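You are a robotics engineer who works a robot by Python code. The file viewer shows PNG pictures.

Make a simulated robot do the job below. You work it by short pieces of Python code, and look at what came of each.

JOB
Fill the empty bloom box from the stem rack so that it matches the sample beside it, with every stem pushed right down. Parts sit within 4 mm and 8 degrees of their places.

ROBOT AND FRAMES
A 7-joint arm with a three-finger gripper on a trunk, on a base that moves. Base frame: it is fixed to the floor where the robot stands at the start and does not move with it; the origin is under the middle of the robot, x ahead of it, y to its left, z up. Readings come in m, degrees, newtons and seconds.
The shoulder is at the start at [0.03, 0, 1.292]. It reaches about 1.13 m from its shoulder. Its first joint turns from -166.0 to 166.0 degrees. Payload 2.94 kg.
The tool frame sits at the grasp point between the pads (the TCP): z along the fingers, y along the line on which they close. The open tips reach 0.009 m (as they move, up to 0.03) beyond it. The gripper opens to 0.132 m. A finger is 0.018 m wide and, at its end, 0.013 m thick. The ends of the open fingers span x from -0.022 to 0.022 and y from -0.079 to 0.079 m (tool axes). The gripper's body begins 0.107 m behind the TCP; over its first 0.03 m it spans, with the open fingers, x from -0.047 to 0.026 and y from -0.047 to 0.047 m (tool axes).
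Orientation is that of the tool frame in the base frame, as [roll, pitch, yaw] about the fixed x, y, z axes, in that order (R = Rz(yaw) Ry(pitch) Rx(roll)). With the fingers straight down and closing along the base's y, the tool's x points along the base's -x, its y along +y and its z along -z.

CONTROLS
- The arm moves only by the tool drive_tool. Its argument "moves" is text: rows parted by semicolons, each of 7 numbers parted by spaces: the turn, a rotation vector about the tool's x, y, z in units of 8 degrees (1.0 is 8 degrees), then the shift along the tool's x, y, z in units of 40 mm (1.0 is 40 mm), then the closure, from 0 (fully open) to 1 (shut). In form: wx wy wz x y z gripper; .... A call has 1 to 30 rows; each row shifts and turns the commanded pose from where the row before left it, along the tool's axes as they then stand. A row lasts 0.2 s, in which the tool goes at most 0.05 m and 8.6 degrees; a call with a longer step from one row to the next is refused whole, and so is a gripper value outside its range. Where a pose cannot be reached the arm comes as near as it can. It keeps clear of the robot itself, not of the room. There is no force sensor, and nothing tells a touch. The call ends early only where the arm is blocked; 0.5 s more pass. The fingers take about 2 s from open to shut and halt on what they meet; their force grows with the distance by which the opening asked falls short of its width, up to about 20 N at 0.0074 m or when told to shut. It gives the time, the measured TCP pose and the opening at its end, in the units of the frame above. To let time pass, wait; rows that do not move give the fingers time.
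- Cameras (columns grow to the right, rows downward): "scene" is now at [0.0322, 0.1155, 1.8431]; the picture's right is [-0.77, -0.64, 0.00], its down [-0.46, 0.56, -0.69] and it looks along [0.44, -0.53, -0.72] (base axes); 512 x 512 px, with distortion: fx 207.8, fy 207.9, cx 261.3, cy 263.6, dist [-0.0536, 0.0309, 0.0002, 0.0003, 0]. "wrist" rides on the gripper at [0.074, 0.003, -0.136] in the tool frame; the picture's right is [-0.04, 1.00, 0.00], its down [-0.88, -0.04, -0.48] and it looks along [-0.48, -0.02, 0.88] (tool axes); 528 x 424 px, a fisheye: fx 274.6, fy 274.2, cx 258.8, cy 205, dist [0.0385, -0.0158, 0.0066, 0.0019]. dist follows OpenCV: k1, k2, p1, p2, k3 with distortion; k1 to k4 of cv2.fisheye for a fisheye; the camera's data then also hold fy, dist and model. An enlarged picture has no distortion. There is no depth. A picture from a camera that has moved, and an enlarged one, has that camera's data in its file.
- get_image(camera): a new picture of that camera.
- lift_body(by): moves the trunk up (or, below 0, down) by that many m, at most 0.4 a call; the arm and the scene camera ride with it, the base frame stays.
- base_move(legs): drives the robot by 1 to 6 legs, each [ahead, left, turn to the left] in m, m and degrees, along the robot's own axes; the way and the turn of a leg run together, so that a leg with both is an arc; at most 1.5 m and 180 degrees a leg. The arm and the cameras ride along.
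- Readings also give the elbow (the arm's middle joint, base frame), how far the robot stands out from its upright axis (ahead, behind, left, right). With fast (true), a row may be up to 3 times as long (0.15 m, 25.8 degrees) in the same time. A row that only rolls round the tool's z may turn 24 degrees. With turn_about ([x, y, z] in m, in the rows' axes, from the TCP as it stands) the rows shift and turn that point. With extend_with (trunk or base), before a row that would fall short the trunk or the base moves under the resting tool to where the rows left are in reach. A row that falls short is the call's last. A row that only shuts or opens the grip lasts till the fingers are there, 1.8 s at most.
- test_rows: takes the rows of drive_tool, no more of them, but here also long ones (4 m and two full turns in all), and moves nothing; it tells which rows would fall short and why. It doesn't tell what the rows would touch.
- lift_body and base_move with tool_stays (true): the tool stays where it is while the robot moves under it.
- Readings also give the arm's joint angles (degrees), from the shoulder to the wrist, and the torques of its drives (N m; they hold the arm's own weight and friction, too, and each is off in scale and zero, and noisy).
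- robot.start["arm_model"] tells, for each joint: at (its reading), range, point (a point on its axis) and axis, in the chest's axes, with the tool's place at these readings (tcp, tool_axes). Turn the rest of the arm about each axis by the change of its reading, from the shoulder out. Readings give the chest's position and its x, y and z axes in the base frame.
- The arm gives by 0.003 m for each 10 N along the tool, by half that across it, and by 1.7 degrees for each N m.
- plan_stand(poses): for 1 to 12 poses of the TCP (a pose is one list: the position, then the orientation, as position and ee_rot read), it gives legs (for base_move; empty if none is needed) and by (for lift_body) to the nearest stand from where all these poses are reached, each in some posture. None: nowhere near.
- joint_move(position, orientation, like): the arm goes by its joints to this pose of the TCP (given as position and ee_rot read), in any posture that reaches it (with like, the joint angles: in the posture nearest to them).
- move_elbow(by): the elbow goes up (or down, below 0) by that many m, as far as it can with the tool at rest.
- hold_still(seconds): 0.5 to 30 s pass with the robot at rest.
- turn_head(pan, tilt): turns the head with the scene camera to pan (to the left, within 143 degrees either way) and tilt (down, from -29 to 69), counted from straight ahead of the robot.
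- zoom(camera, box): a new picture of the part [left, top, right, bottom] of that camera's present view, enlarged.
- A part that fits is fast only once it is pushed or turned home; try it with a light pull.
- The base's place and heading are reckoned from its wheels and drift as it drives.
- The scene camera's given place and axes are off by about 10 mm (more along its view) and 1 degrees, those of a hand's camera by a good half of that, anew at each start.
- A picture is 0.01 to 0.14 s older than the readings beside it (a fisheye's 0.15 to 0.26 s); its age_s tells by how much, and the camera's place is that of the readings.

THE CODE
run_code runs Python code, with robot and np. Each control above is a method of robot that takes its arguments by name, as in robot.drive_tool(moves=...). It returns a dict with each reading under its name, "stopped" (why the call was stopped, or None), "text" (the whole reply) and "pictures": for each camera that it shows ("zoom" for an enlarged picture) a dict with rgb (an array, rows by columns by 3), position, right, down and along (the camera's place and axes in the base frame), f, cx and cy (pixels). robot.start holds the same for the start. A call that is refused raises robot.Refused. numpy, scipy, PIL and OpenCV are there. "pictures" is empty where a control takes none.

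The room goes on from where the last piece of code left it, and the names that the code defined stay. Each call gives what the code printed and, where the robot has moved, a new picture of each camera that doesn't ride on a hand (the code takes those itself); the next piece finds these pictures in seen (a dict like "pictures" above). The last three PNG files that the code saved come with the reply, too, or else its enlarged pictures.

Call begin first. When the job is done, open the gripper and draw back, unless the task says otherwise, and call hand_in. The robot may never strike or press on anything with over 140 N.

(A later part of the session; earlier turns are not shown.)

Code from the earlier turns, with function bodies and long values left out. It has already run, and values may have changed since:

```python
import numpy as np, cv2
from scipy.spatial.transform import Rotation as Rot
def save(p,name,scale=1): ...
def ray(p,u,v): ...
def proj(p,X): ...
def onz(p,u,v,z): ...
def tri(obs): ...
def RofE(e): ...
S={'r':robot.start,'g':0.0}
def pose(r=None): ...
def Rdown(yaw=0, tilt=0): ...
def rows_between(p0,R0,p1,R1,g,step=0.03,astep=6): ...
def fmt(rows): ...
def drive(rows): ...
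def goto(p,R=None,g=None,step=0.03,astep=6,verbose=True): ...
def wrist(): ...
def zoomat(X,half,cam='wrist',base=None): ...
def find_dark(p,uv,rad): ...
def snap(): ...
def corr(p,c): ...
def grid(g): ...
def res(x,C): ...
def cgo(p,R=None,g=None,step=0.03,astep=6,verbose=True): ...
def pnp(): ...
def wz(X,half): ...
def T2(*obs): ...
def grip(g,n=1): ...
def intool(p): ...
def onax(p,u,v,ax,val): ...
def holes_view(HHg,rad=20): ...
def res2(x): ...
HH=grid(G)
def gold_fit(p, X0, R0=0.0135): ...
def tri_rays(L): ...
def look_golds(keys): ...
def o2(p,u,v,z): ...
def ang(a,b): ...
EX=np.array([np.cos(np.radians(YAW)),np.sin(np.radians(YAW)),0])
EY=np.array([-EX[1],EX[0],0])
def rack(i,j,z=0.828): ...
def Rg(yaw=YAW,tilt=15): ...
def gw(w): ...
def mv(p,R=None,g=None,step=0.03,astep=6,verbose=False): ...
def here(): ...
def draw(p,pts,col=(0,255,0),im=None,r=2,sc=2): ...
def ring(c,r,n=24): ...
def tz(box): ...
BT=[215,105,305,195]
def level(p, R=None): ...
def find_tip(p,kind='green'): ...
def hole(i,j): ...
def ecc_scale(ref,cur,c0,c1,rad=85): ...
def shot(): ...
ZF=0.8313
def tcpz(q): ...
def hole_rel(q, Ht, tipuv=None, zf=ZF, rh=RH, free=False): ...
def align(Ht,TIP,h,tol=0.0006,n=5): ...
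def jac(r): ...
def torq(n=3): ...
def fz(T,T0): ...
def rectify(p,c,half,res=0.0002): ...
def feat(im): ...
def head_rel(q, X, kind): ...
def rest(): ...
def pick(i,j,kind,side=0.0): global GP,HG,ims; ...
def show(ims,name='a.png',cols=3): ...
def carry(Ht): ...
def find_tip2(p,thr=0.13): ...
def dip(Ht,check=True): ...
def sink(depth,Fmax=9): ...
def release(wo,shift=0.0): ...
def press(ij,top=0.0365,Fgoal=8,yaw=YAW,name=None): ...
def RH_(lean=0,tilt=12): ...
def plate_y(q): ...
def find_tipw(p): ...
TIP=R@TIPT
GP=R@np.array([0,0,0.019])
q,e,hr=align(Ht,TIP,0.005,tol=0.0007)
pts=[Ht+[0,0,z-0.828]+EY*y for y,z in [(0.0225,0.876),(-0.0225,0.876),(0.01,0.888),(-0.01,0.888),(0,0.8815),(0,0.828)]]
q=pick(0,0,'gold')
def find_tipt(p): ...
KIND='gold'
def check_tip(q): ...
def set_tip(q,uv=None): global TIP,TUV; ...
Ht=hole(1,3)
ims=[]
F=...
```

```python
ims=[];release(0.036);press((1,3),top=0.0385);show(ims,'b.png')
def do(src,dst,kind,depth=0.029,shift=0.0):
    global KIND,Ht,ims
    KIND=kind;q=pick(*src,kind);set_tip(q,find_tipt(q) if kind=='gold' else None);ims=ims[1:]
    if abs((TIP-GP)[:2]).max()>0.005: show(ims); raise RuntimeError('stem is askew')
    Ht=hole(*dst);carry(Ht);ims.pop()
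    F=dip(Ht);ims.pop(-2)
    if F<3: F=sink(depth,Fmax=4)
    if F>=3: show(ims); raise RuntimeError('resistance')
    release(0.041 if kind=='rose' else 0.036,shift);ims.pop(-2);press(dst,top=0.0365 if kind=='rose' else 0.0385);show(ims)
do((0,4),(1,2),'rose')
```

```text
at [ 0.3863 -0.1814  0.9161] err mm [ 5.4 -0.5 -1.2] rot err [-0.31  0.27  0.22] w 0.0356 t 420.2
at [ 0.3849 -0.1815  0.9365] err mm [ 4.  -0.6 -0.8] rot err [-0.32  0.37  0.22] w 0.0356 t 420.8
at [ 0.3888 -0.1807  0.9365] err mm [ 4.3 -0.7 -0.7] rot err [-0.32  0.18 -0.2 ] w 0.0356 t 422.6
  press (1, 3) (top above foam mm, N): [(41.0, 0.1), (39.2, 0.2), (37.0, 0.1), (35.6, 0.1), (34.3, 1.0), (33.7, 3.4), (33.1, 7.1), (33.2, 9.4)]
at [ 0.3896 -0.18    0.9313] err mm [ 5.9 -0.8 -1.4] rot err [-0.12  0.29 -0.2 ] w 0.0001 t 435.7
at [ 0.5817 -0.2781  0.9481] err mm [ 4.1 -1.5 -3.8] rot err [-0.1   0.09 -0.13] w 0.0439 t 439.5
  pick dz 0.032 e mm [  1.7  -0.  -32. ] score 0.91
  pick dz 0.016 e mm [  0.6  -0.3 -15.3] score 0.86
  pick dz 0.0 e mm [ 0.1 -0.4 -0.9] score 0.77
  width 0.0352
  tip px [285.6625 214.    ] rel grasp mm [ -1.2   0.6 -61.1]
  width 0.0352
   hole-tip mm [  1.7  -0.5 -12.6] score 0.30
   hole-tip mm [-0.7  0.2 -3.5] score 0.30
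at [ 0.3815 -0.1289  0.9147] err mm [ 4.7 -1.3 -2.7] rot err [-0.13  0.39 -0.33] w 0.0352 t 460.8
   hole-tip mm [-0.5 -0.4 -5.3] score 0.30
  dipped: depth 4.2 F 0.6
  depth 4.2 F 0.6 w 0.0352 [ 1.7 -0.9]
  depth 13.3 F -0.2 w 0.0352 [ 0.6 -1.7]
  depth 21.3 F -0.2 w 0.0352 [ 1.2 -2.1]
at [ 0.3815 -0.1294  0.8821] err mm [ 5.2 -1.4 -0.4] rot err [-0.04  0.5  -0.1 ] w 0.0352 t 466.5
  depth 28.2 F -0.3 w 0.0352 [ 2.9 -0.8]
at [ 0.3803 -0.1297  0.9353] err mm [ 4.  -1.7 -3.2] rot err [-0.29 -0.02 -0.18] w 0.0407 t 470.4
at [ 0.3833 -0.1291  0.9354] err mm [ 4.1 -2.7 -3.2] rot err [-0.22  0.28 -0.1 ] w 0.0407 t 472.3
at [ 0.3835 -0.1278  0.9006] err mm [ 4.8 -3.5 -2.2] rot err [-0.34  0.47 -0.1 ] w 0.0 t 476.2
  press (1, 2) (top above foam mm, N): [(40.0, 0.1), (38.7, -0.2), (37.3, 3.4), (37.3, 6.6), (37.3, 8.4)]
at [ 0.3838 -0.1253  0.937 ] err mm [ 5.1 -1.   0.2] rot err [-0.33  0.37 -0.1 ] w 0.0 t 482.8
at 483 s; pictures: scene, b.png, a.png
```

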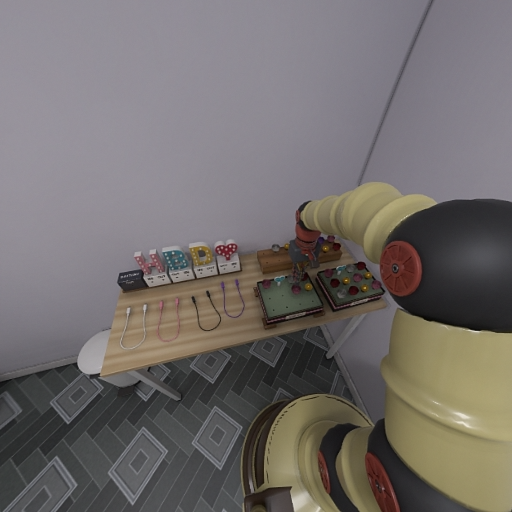

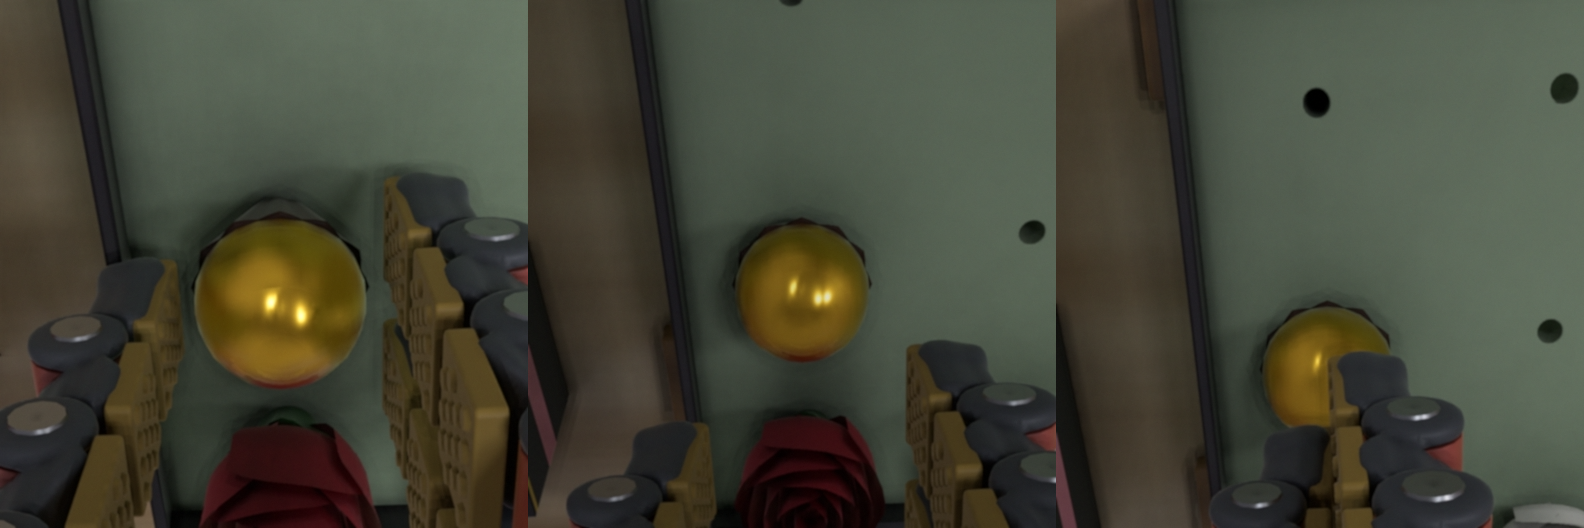

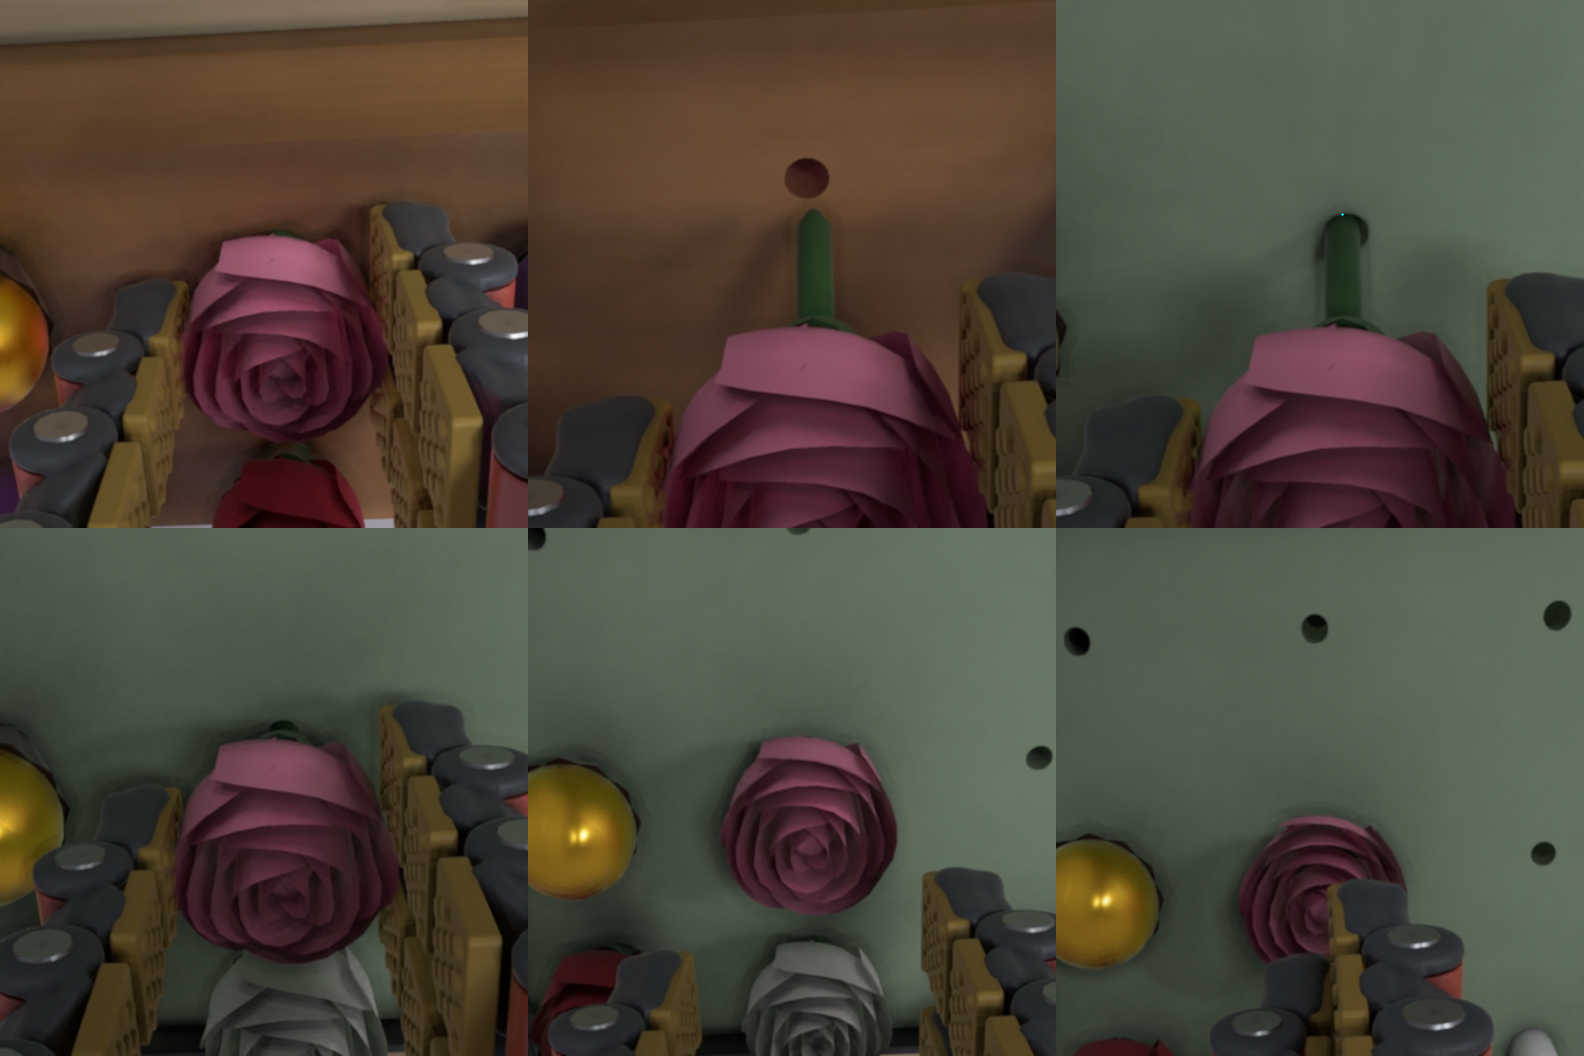

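```python
def cgo(p,R=None,g=None,step=0.03,astep=6,verbose=True):
    if R is None: R=S['cR']
    if g is not None: S['g']=g
    p=np.array(p,float)
    r=drive(rows_between(S['cp'],S['cR'],p,R,S['g'],step,astep))
    S['cp']=p.copy();S['cR']=R.copy()
    p1,R1=pose()
    e=(p1-p-S['off'])*1000; er=np.degrees(Rot.from_matrix(R1@R.T).as_rotvec())
    if verbose or (np.abs(e).max()>5 and S['free']) or np.abs(er).max()>1.5: print('at',p1,'err mm',np.round(e,1),'rot err',np.round(er,2),'w',r['width'],'t',r['clock'])
    if r['stopped'] or np.abs(e).max()>12: raise RuntimeError('move fell short: '+r['text'])
    return r
do((1,2),(1,1),'gold'); print(S['off'])
```

```text
pick dz 0.032 e mm [ -0.   -0.1 -32.8] score 0.55
  pick dz 0.016 e mm [ -1.1  -0.6 -14.6] score 0.59
  pick dz 0.0 e mm [-0.1 -0.   0.4] score 0.61
  width 0.0284
  tip px [289.7435 238.    ] rel grasp mm [  1.4   1.  -57.6]
  width 0.0284
   hole-tip mm [ -0.1   0.7 -10.3] score 0.30
   hole-tip mm [ 0.1 -0.8 -4.7] score 0.30
   hole-tip mm [-0.8  0.3 -5.1] score 0.30
   hole-tip mm [ 0.6 -0.8 -4.9] score 0.30
   hole-tip mm [-0.5  0.3 -4.7] score 0.30
  dipped: depth 4.0 F -0.3
  depth 4.0 F -0.3 w 0.0284 [0.7 0.6]
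  depth 12.3 F -0.3 w 0.0284 [0.4 1. ]
  depth 22.3 F 0.1 w 0.0284 [ 0.1 -0.8]
  depth 27.3 F -0.5 w 0.0284 [ 0.8 -0.3]
  depth 28.9 F 1.1 w 0.0284 [ 0.6 -0.4]
  press (1, 1) (top above foam mm, N): [(40.4, 0.3), (39.8, -0.2), (36.5, 0.3), (33.7, 0.1), (33.2, 2.9), (32.7, 6.0), (32.4, 7.8), (32.5, 11.3)]
[ 0.0041 -0.002  -0.0025]
at 535 s; pictures: scene, a.png
```

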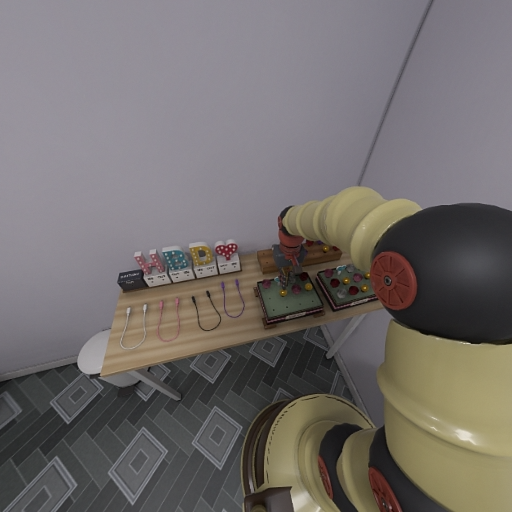

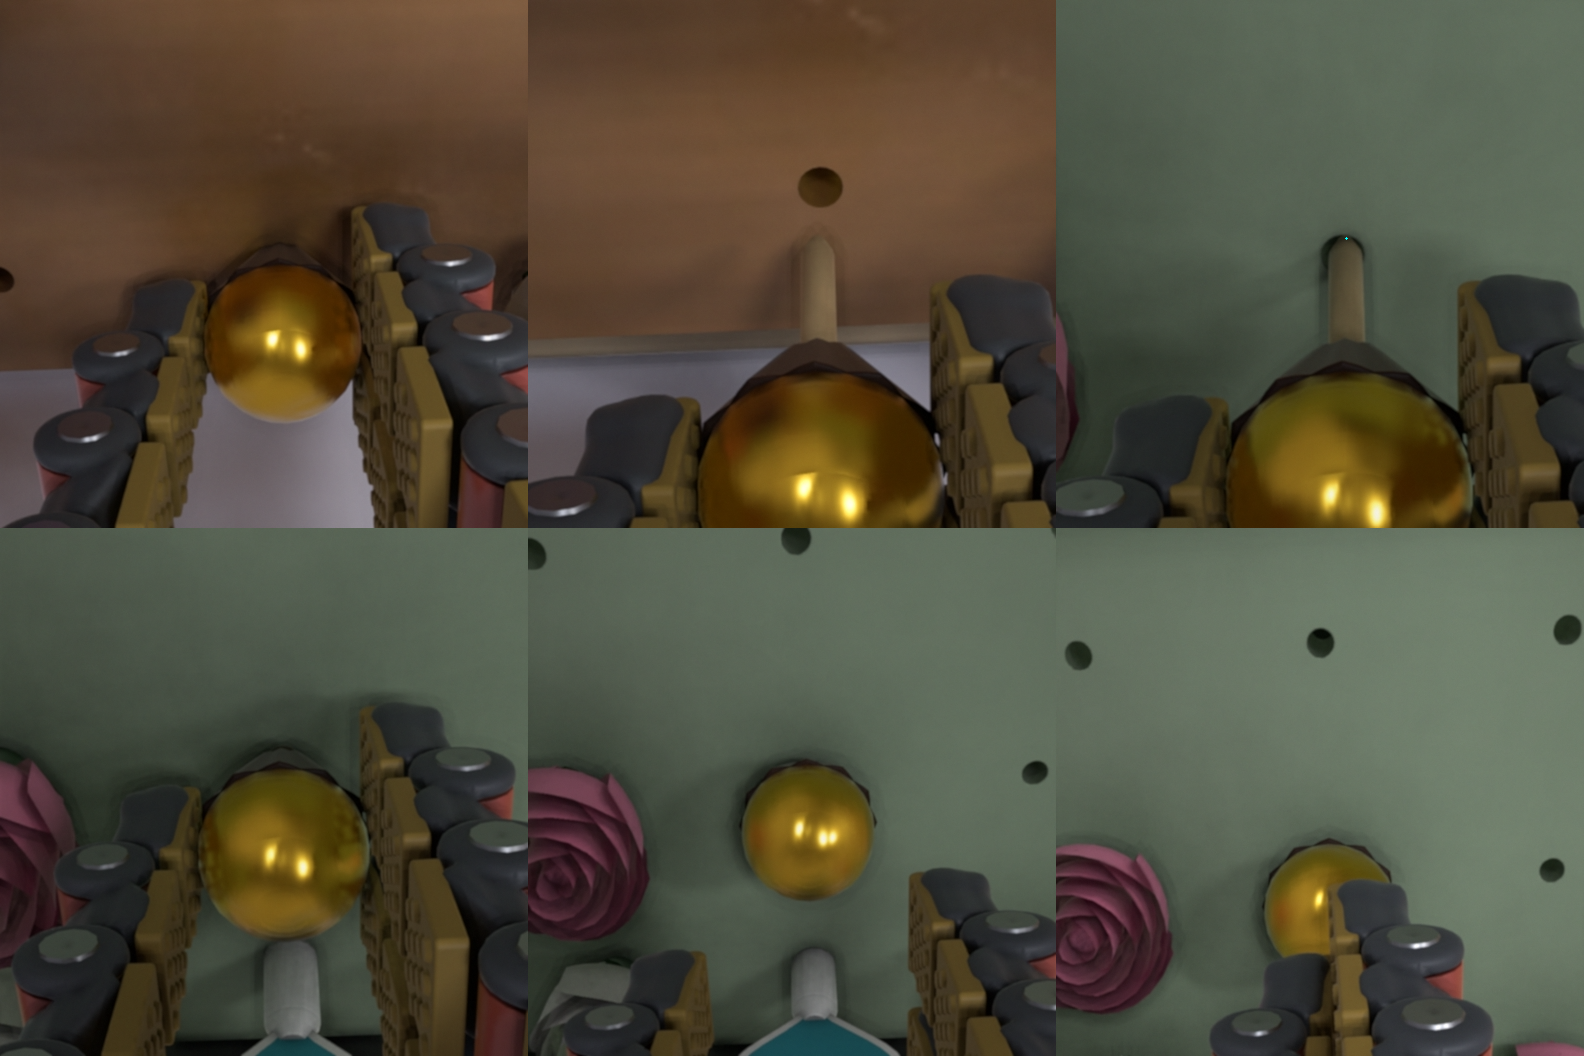

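```python
do((1,4),(1,0),'rose')
```

```text
pick dz 0.032 e mm [ -1.3  -0.5 -32.4] score 0.92
  pick dz 0.016 e mm [ -0.   -0.4 -15.8] score 0.87
  pick dz 0.0 e mm [ 0.6  1.6 -0.8] score 0.73
  pick dz 0.0 e mm [0.7 0.3 1.4] score 0.73
  width 0.0349
  tip px [285.7235 222.    ] rel grasp mm [ -0.8   0.6 -59.5]
  width 0.0349
   hole-tip mm [  0.6  -1.2 -11.8] score 0.30
   hole-tip mm [ 0.9  0.5 -4. ] score 0.29
   hole-tip mm [-0.2 -0.7 -5.1] score 0.30
  dipped: depth 3.5 F -0.2
  depth 3.5 F -0.2 w 0.0346 [ 2.8 -0.4]
  depth 12.0 F 0.6 w 0.0349 [ 2.8 -0.8]
  depth 21.1 F -0.1 w 0.0349 [ 3.2 -1.2]
  depth 27.7 F -0.3 w 0.0349 [ 3.7 -0.3]
  depth 29.0 F -1.8 w 0.0349 [ 4.2 -0.5]
  press (1, 0) (top above foam mm, N): [(40.9, 0.1), (39.1, -0.2), (37.0, 4.1), (37.0, 8.1)]
at 588 s; pictures: scene, a.png
```

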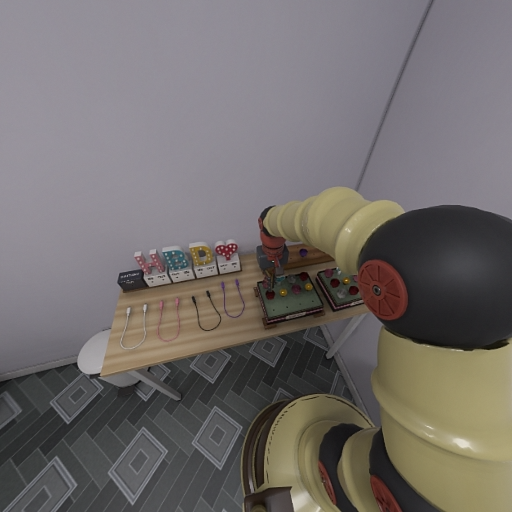

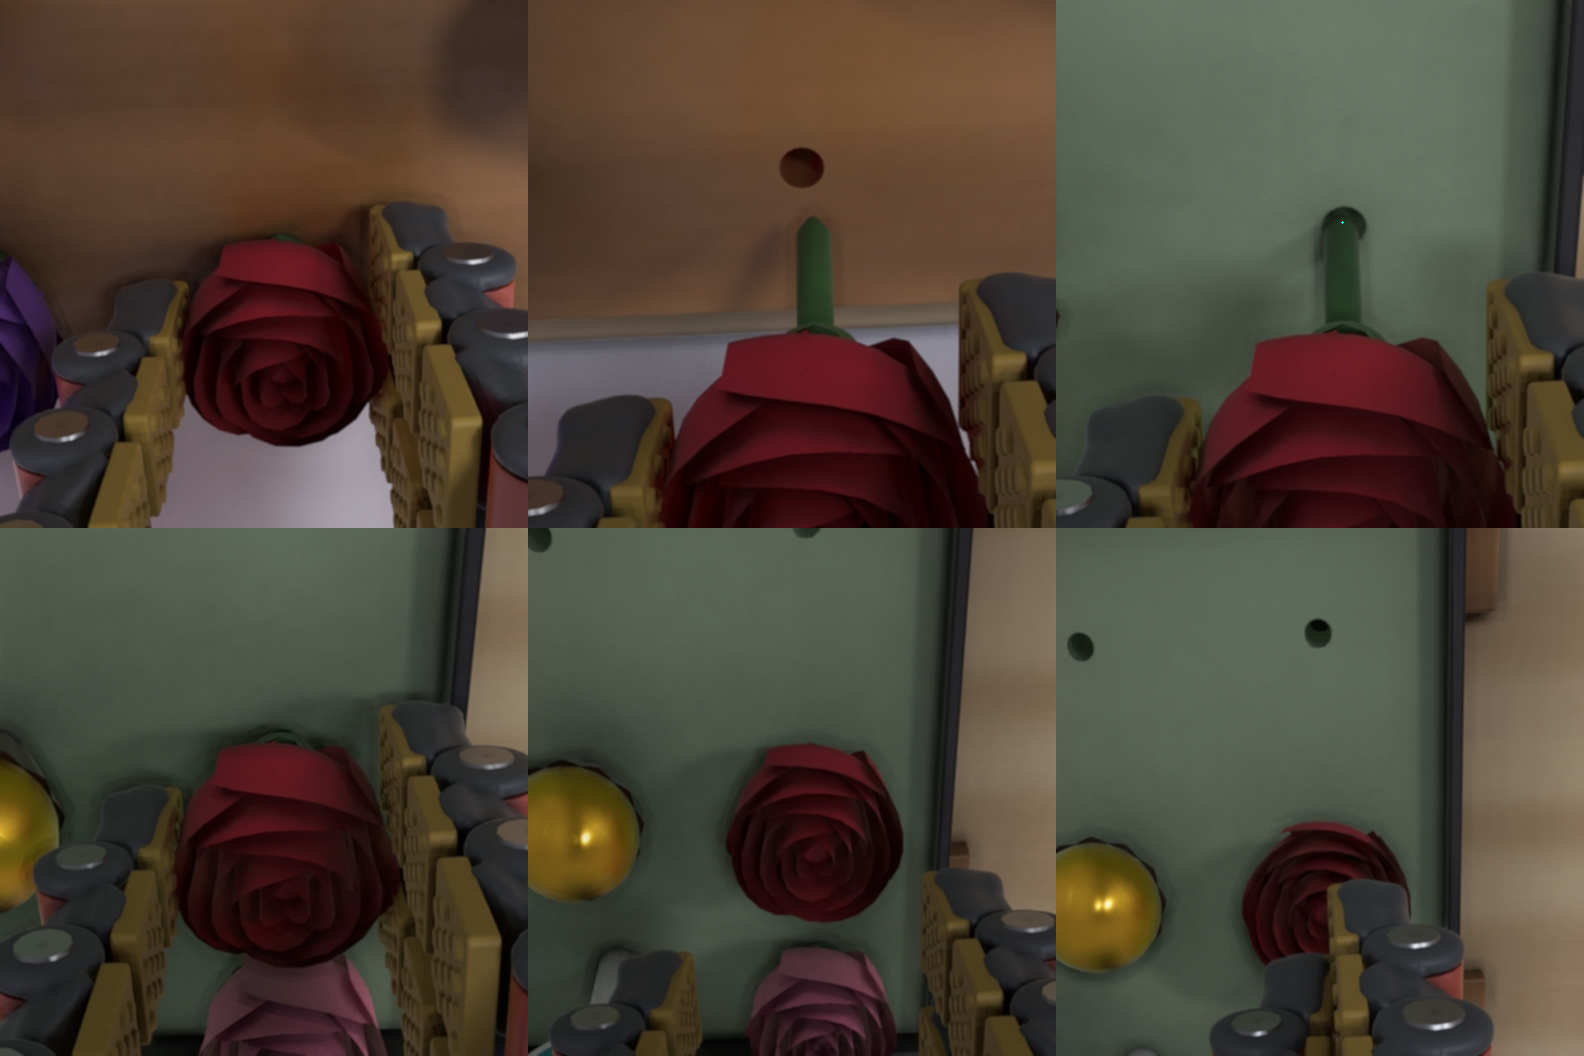

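```python
do((1,6),(0,3),'rose')
```

```text
pick dz 0.032 e mm [ -0.5  -1.4 -34.3] score 0.91
  pick dz 0.016 e mm [  1.2   0.2 -14.8] score 0.81
  pick dz 0.0 e mm [0.4 1.  2. ] score 0.72
  pick dz 0.0 e mm [-0.2 -1.  -0.7] score 0.75
  width 0.0351
  tip px [283.1674 216.    ] rel grasp mm [ -1.1   0.2 -60.6]
  width 0.0351
   hole-tip mm [ -0.2  -1.8 -12.2] score 0.30
   hole-tip mm [-0.1 -0.  -3.1] score 0.29
   hole-tip mm [ 0.1  0.6 -6.1] score 0.30
  dipped: depth 4.6 F 0.1
  depth 4.6 F 0.1 w 0.0351 [ 0.6 -1.5]
  depth 13.0 F 0.0 w 0.0351 [ 1.2 -1.7]
  depth 21.1 F -0.2 w 0.0351 [ 0.3 -1.7]
  depth 28.2 F -0.3 w 0.0351 [ 1.2 -1.6]
  press (0, 3) (top above foam mm, N): [(38.7, 0.1), (36.3, 0.0), (36.0, 3.1), (36.7, 5.4), (35.8, 12.0)]
at 639 s; pictures: scene, a.png
```

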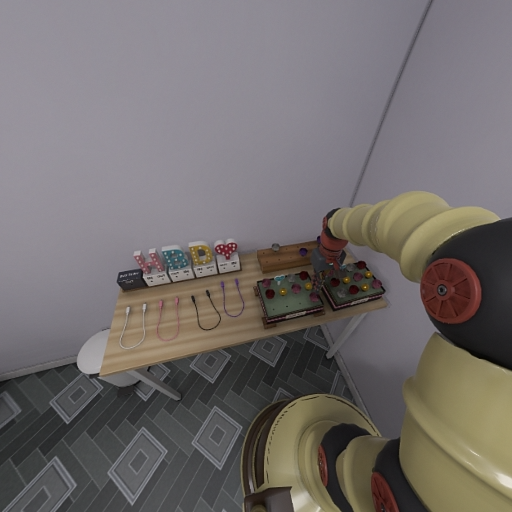

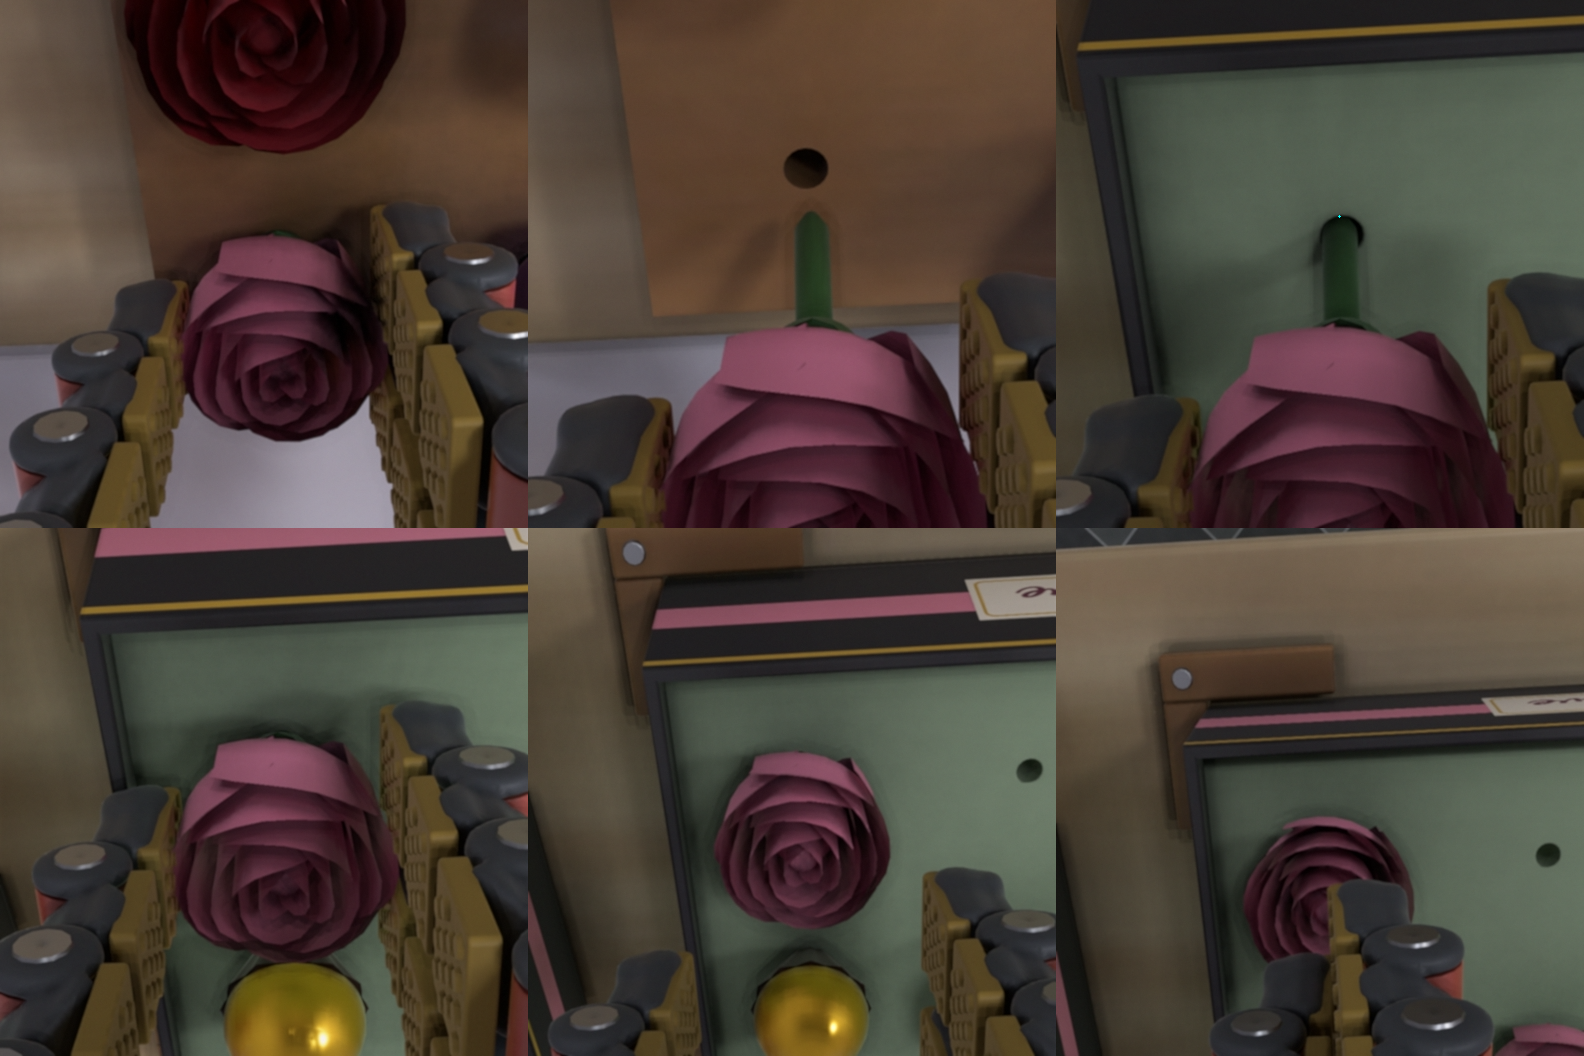

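```python
do((0,5),(0,2),'gold')
```

```text
pick dz 0.032 e mm [  1.4  -0.7 -31.3] score 0.73
  pick dz 0.016 e mm [  1.1   0.  -16.1] score 0.72
  pick dz 0.0 e mm [ 0.7 -0.1 -1.3] score 1.30
  pick dz 0.0 e mm [-1.2 -0.4  1.2] score 1.26
  width 0.0284
  tip px [286.3491 226.    ] rel grasp mm [ -0.8   0.6 -57.3]
  width 0.0284
   hole-tip mm [  1.   -1.1 -13. ] score 0.30
   hole-tip mm [-0.8 -0.4 -4.4] score 0.30
   hole-tip mm [-0.7 -0.4 -4.5] score 0.30
   hole-tip mm [ 0.5 -0.2 -4.9] score 0.30
  dipped: depth 4.7 F -0.3
  depth 4.7 F -0.3 w 0.0284 [ 2.1 -1.8]
  depth 12.1 F -0.0 w 0.0284 [ 1.7 -0.8]
  depth 22.3 F -1.2 w 0.0284 [ 2.4 -0.7]
  depth 27.1 F 1.7 w 0.0284 [ 0.9 -1.9]
  depth 29.6 F -0.9 w 0.0284 [ 0.3 -1.7]
  press (0, 2) (top above foam mm, N): [(40.7, 0.2), (39.1, -0.1), (36.8, -0.1), (34.3, -0.1), (33.8, 4.3), (33.7, 6.3), (33.4, 9.6)]
at 692 s; pictures: scene, a.png
```

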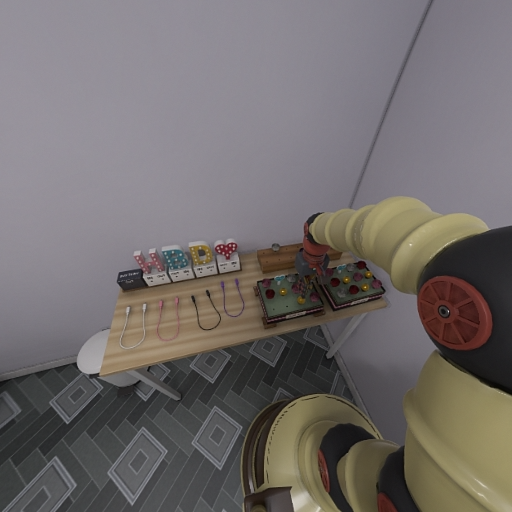

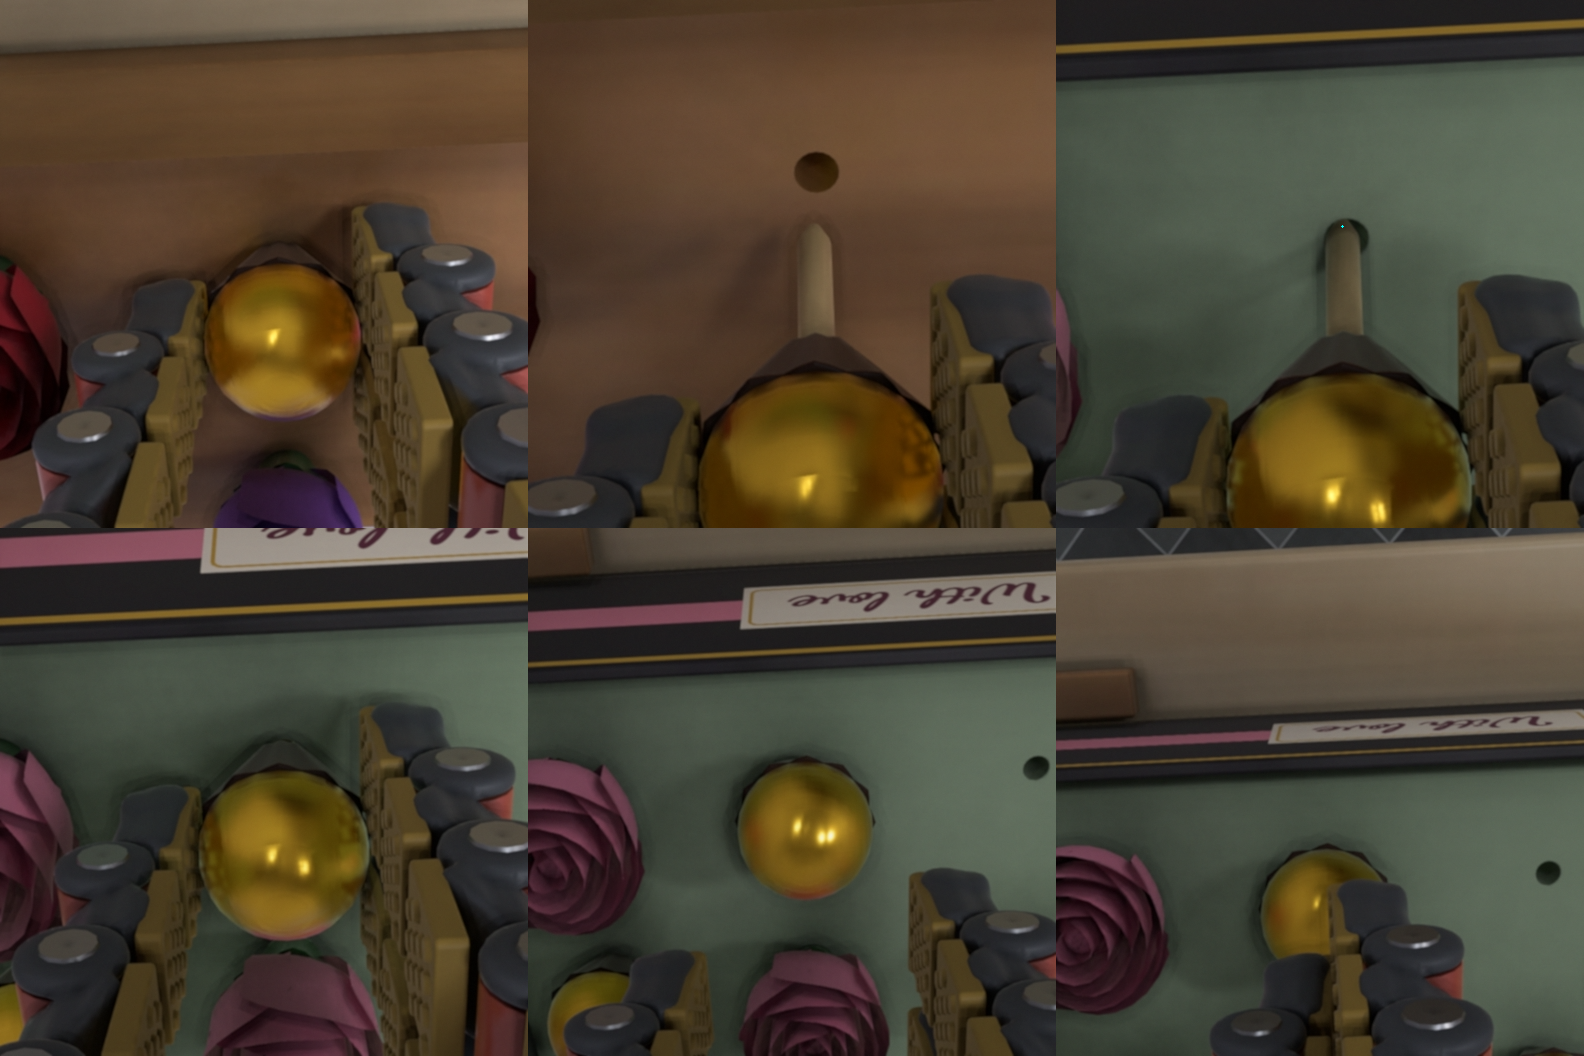

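```python
do((0,6),(0,1),'rose')
```

```text
pick dz 0.032 e mm [  1.1  -2.5 -31.8] score 0.90
  pick dz 0.016 e mm [ -0.8   1.4 -14.5] score 0.84
  pick dz 0.0 e mm [ 0.1  0.5 -0.8] score 0.75
  width 0.0354
  tip px [283.3886 219.    ] rel grasp mm [ -0.2   0.2 -61.4]
  width 0.0354
   hole-tip mm [  1.1   0.7 -11.3] score 0.30
   hole-tip mm [ 1.7 -0.2 -5.3] score 0.30
   hole-tip mm [-0.4 -0.9 -4.7] score 0.30
   hole-tip mm [ 0.1  0.2 -4.7] score 0.30
  dipped: depth 2.4 F -0.0
  depth 2.4 F -0.0 w 0.0354 [ 1.8 -0.2]
  depth 12.0 F -0.4 w 0.0354 [ 1.3 -0.2]
  depth 20.3 F -0.7 w 0.0354 [ 0.6 -0.1]
  depth 30.7 F -0.3 w 0.0354 [ 0.9 -0.6]
  press (0, 1) (top above foam mm, N): [(41.1, 0.1), (39.2, -0.3), (37.1, 0.9), (37.3, 6.3), (37.3, 8.6)]
at 745 s; pictures: scene, a.png
```

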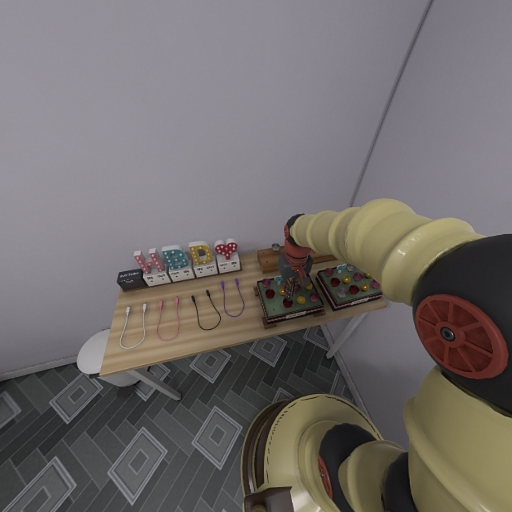

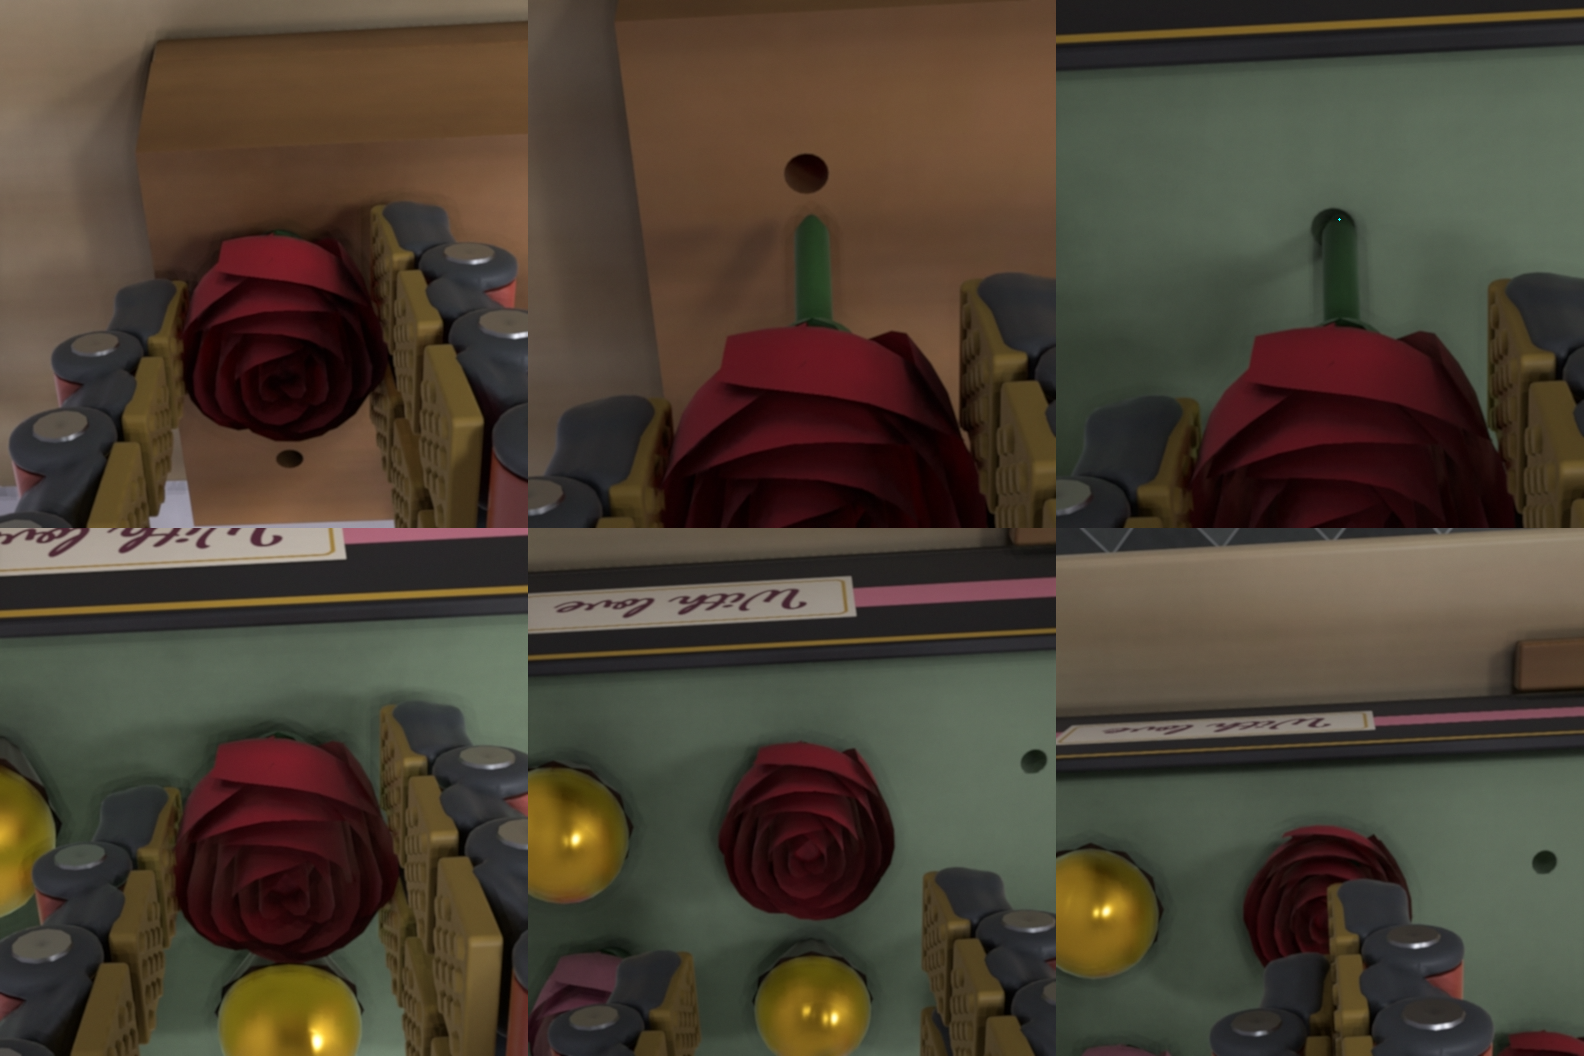

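```python
do((1,1),(0,0),'rose',depth=0.028,shift=0.001)
```

```text
pick dz 0.032 e mm [  1.   -0.2 -31.7] score 0.94
  pick dz 0.016 e mm [  0.5   0.8 -16.9] score 0.86
  pick dz 0.0 e mm [ 0.4 -1.   0.8] score 0.74
  pick dz 0.0 e mm [ 0.7  0.4 -0.4] score 0.76
  width 0.0348
  tip px [286.5378 221.    ] rel grasp mm [ -0.2   0.7 -60.8]
  width 0.0348
   hole-tip mm [  1.6   0.6 -12.7] score 0.30
   hole-tip mm [-0.  -0.3 -4.6] score 0.30
  dipped: depth 4.0 F 0.5
  depth 4.0 F 0.5 w 0.0348 [2.7 0.6]
  depth 12.3 F -0.3 w 0.0348 [ 1.7 -0.5]
  depth 22.7 F 0.1 w 0.0348 [ 0.1 -1.2]
  depth 27.2 F -0.5 w 0.0348 [1.9 0.7]
  press (0, 0) (top above foam mm, N): [(38.7, -0.2), (38.1, 0.0), (37.3, 1.0), (36.7, 6.1), (36.7, 7.7), (36.7, 11.6)]
at 791 s; pictures: scene, a.png
```

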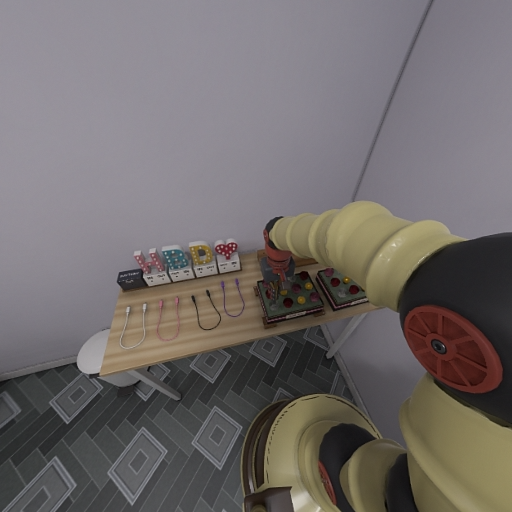

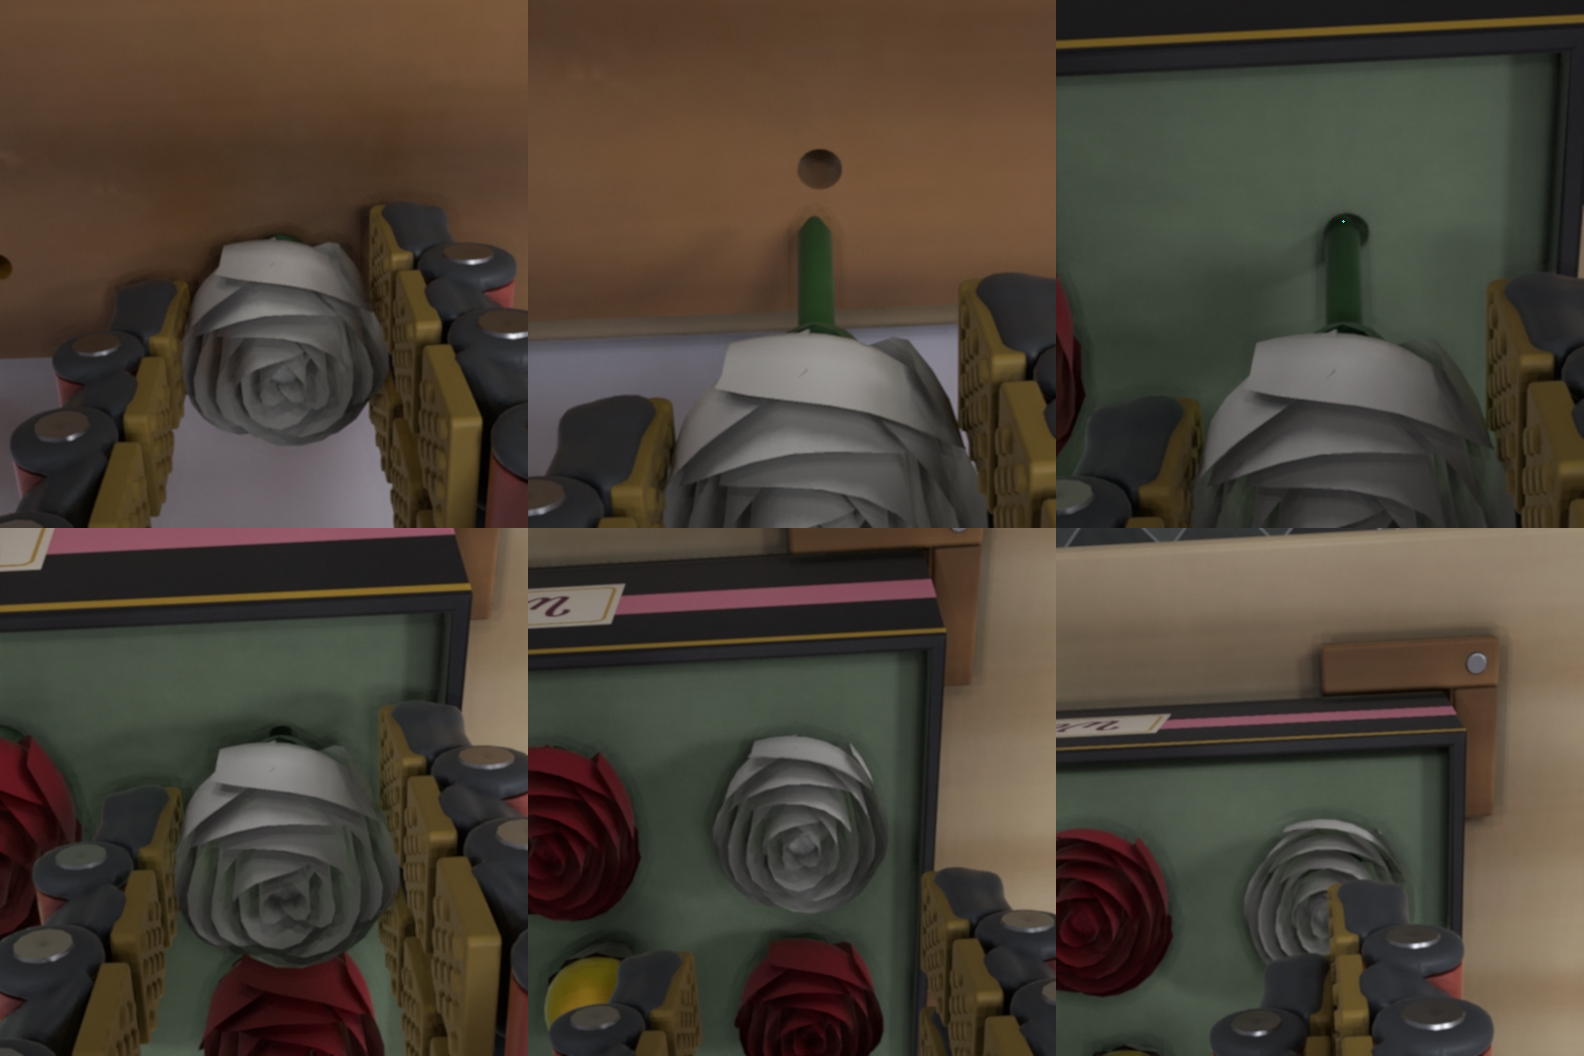

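```python
mv(here()+[0,0,0.03]);grip(0.0)
CB=HH.mean(0)+[0.001,-0.001,0];CS=np.array([0.3958,-0.3759,ZF]);VW={}
for nm,C,yw in (('box',CB,4.7),('sample',CS,5.87)):
    ex=np.array([np.cos(np.radians(yw)),np.sin(np.radians(yw)),0])
    for k,(dx,z,tl) in enumerate([(0.08,0.96,0),(-0.015,0.925,26)]):
        mv([*(C+ex*dx)[:2],0.96],Rg(yw,tl) if k else Rg(yw,0),step=0.025);mv([*(C+ex*dx)[:2],z],step=0.02);rest()
        VW[nm,k]=tz([115,0,405,230] if k==0 else [115,40,405,270]);print(nm,k,S['r']['joint angles'],S['r']['stands out'])
    mv([*(C+ex*0.03)[:2],0.97],Rg(yw,10))
for k in (0,1): save(np.hstack([VW['box',k]['rgb'],VW['sample',k]['rgb']]),'c%d.png'%k,1.5)
```

```text
box 0 [2.0, 9.9, 23.1, 84.5, -0.2, 62.5, -6.4] [0.664, 0.295, 0.275, 0.27]
box 1 [5.5, -18.3, 35.8, 114.8, 11.2, 22.7, -19.2] [0.536, 0.295, 0.275, 0.27]
sample 0 [26.0, 22.0, 19.1, 71.3, 0.2, 67.4, -31.7] [0.688, 0.295, 0.272, 0.379]
sample 1 [39.2, -2.4, 33.8, 97.1, 31.4, 36.5, -67.9] [0.551, 0.295, 0.272, 0.392]
at 812 s; pictures: scene, c0.png, c1.png
```

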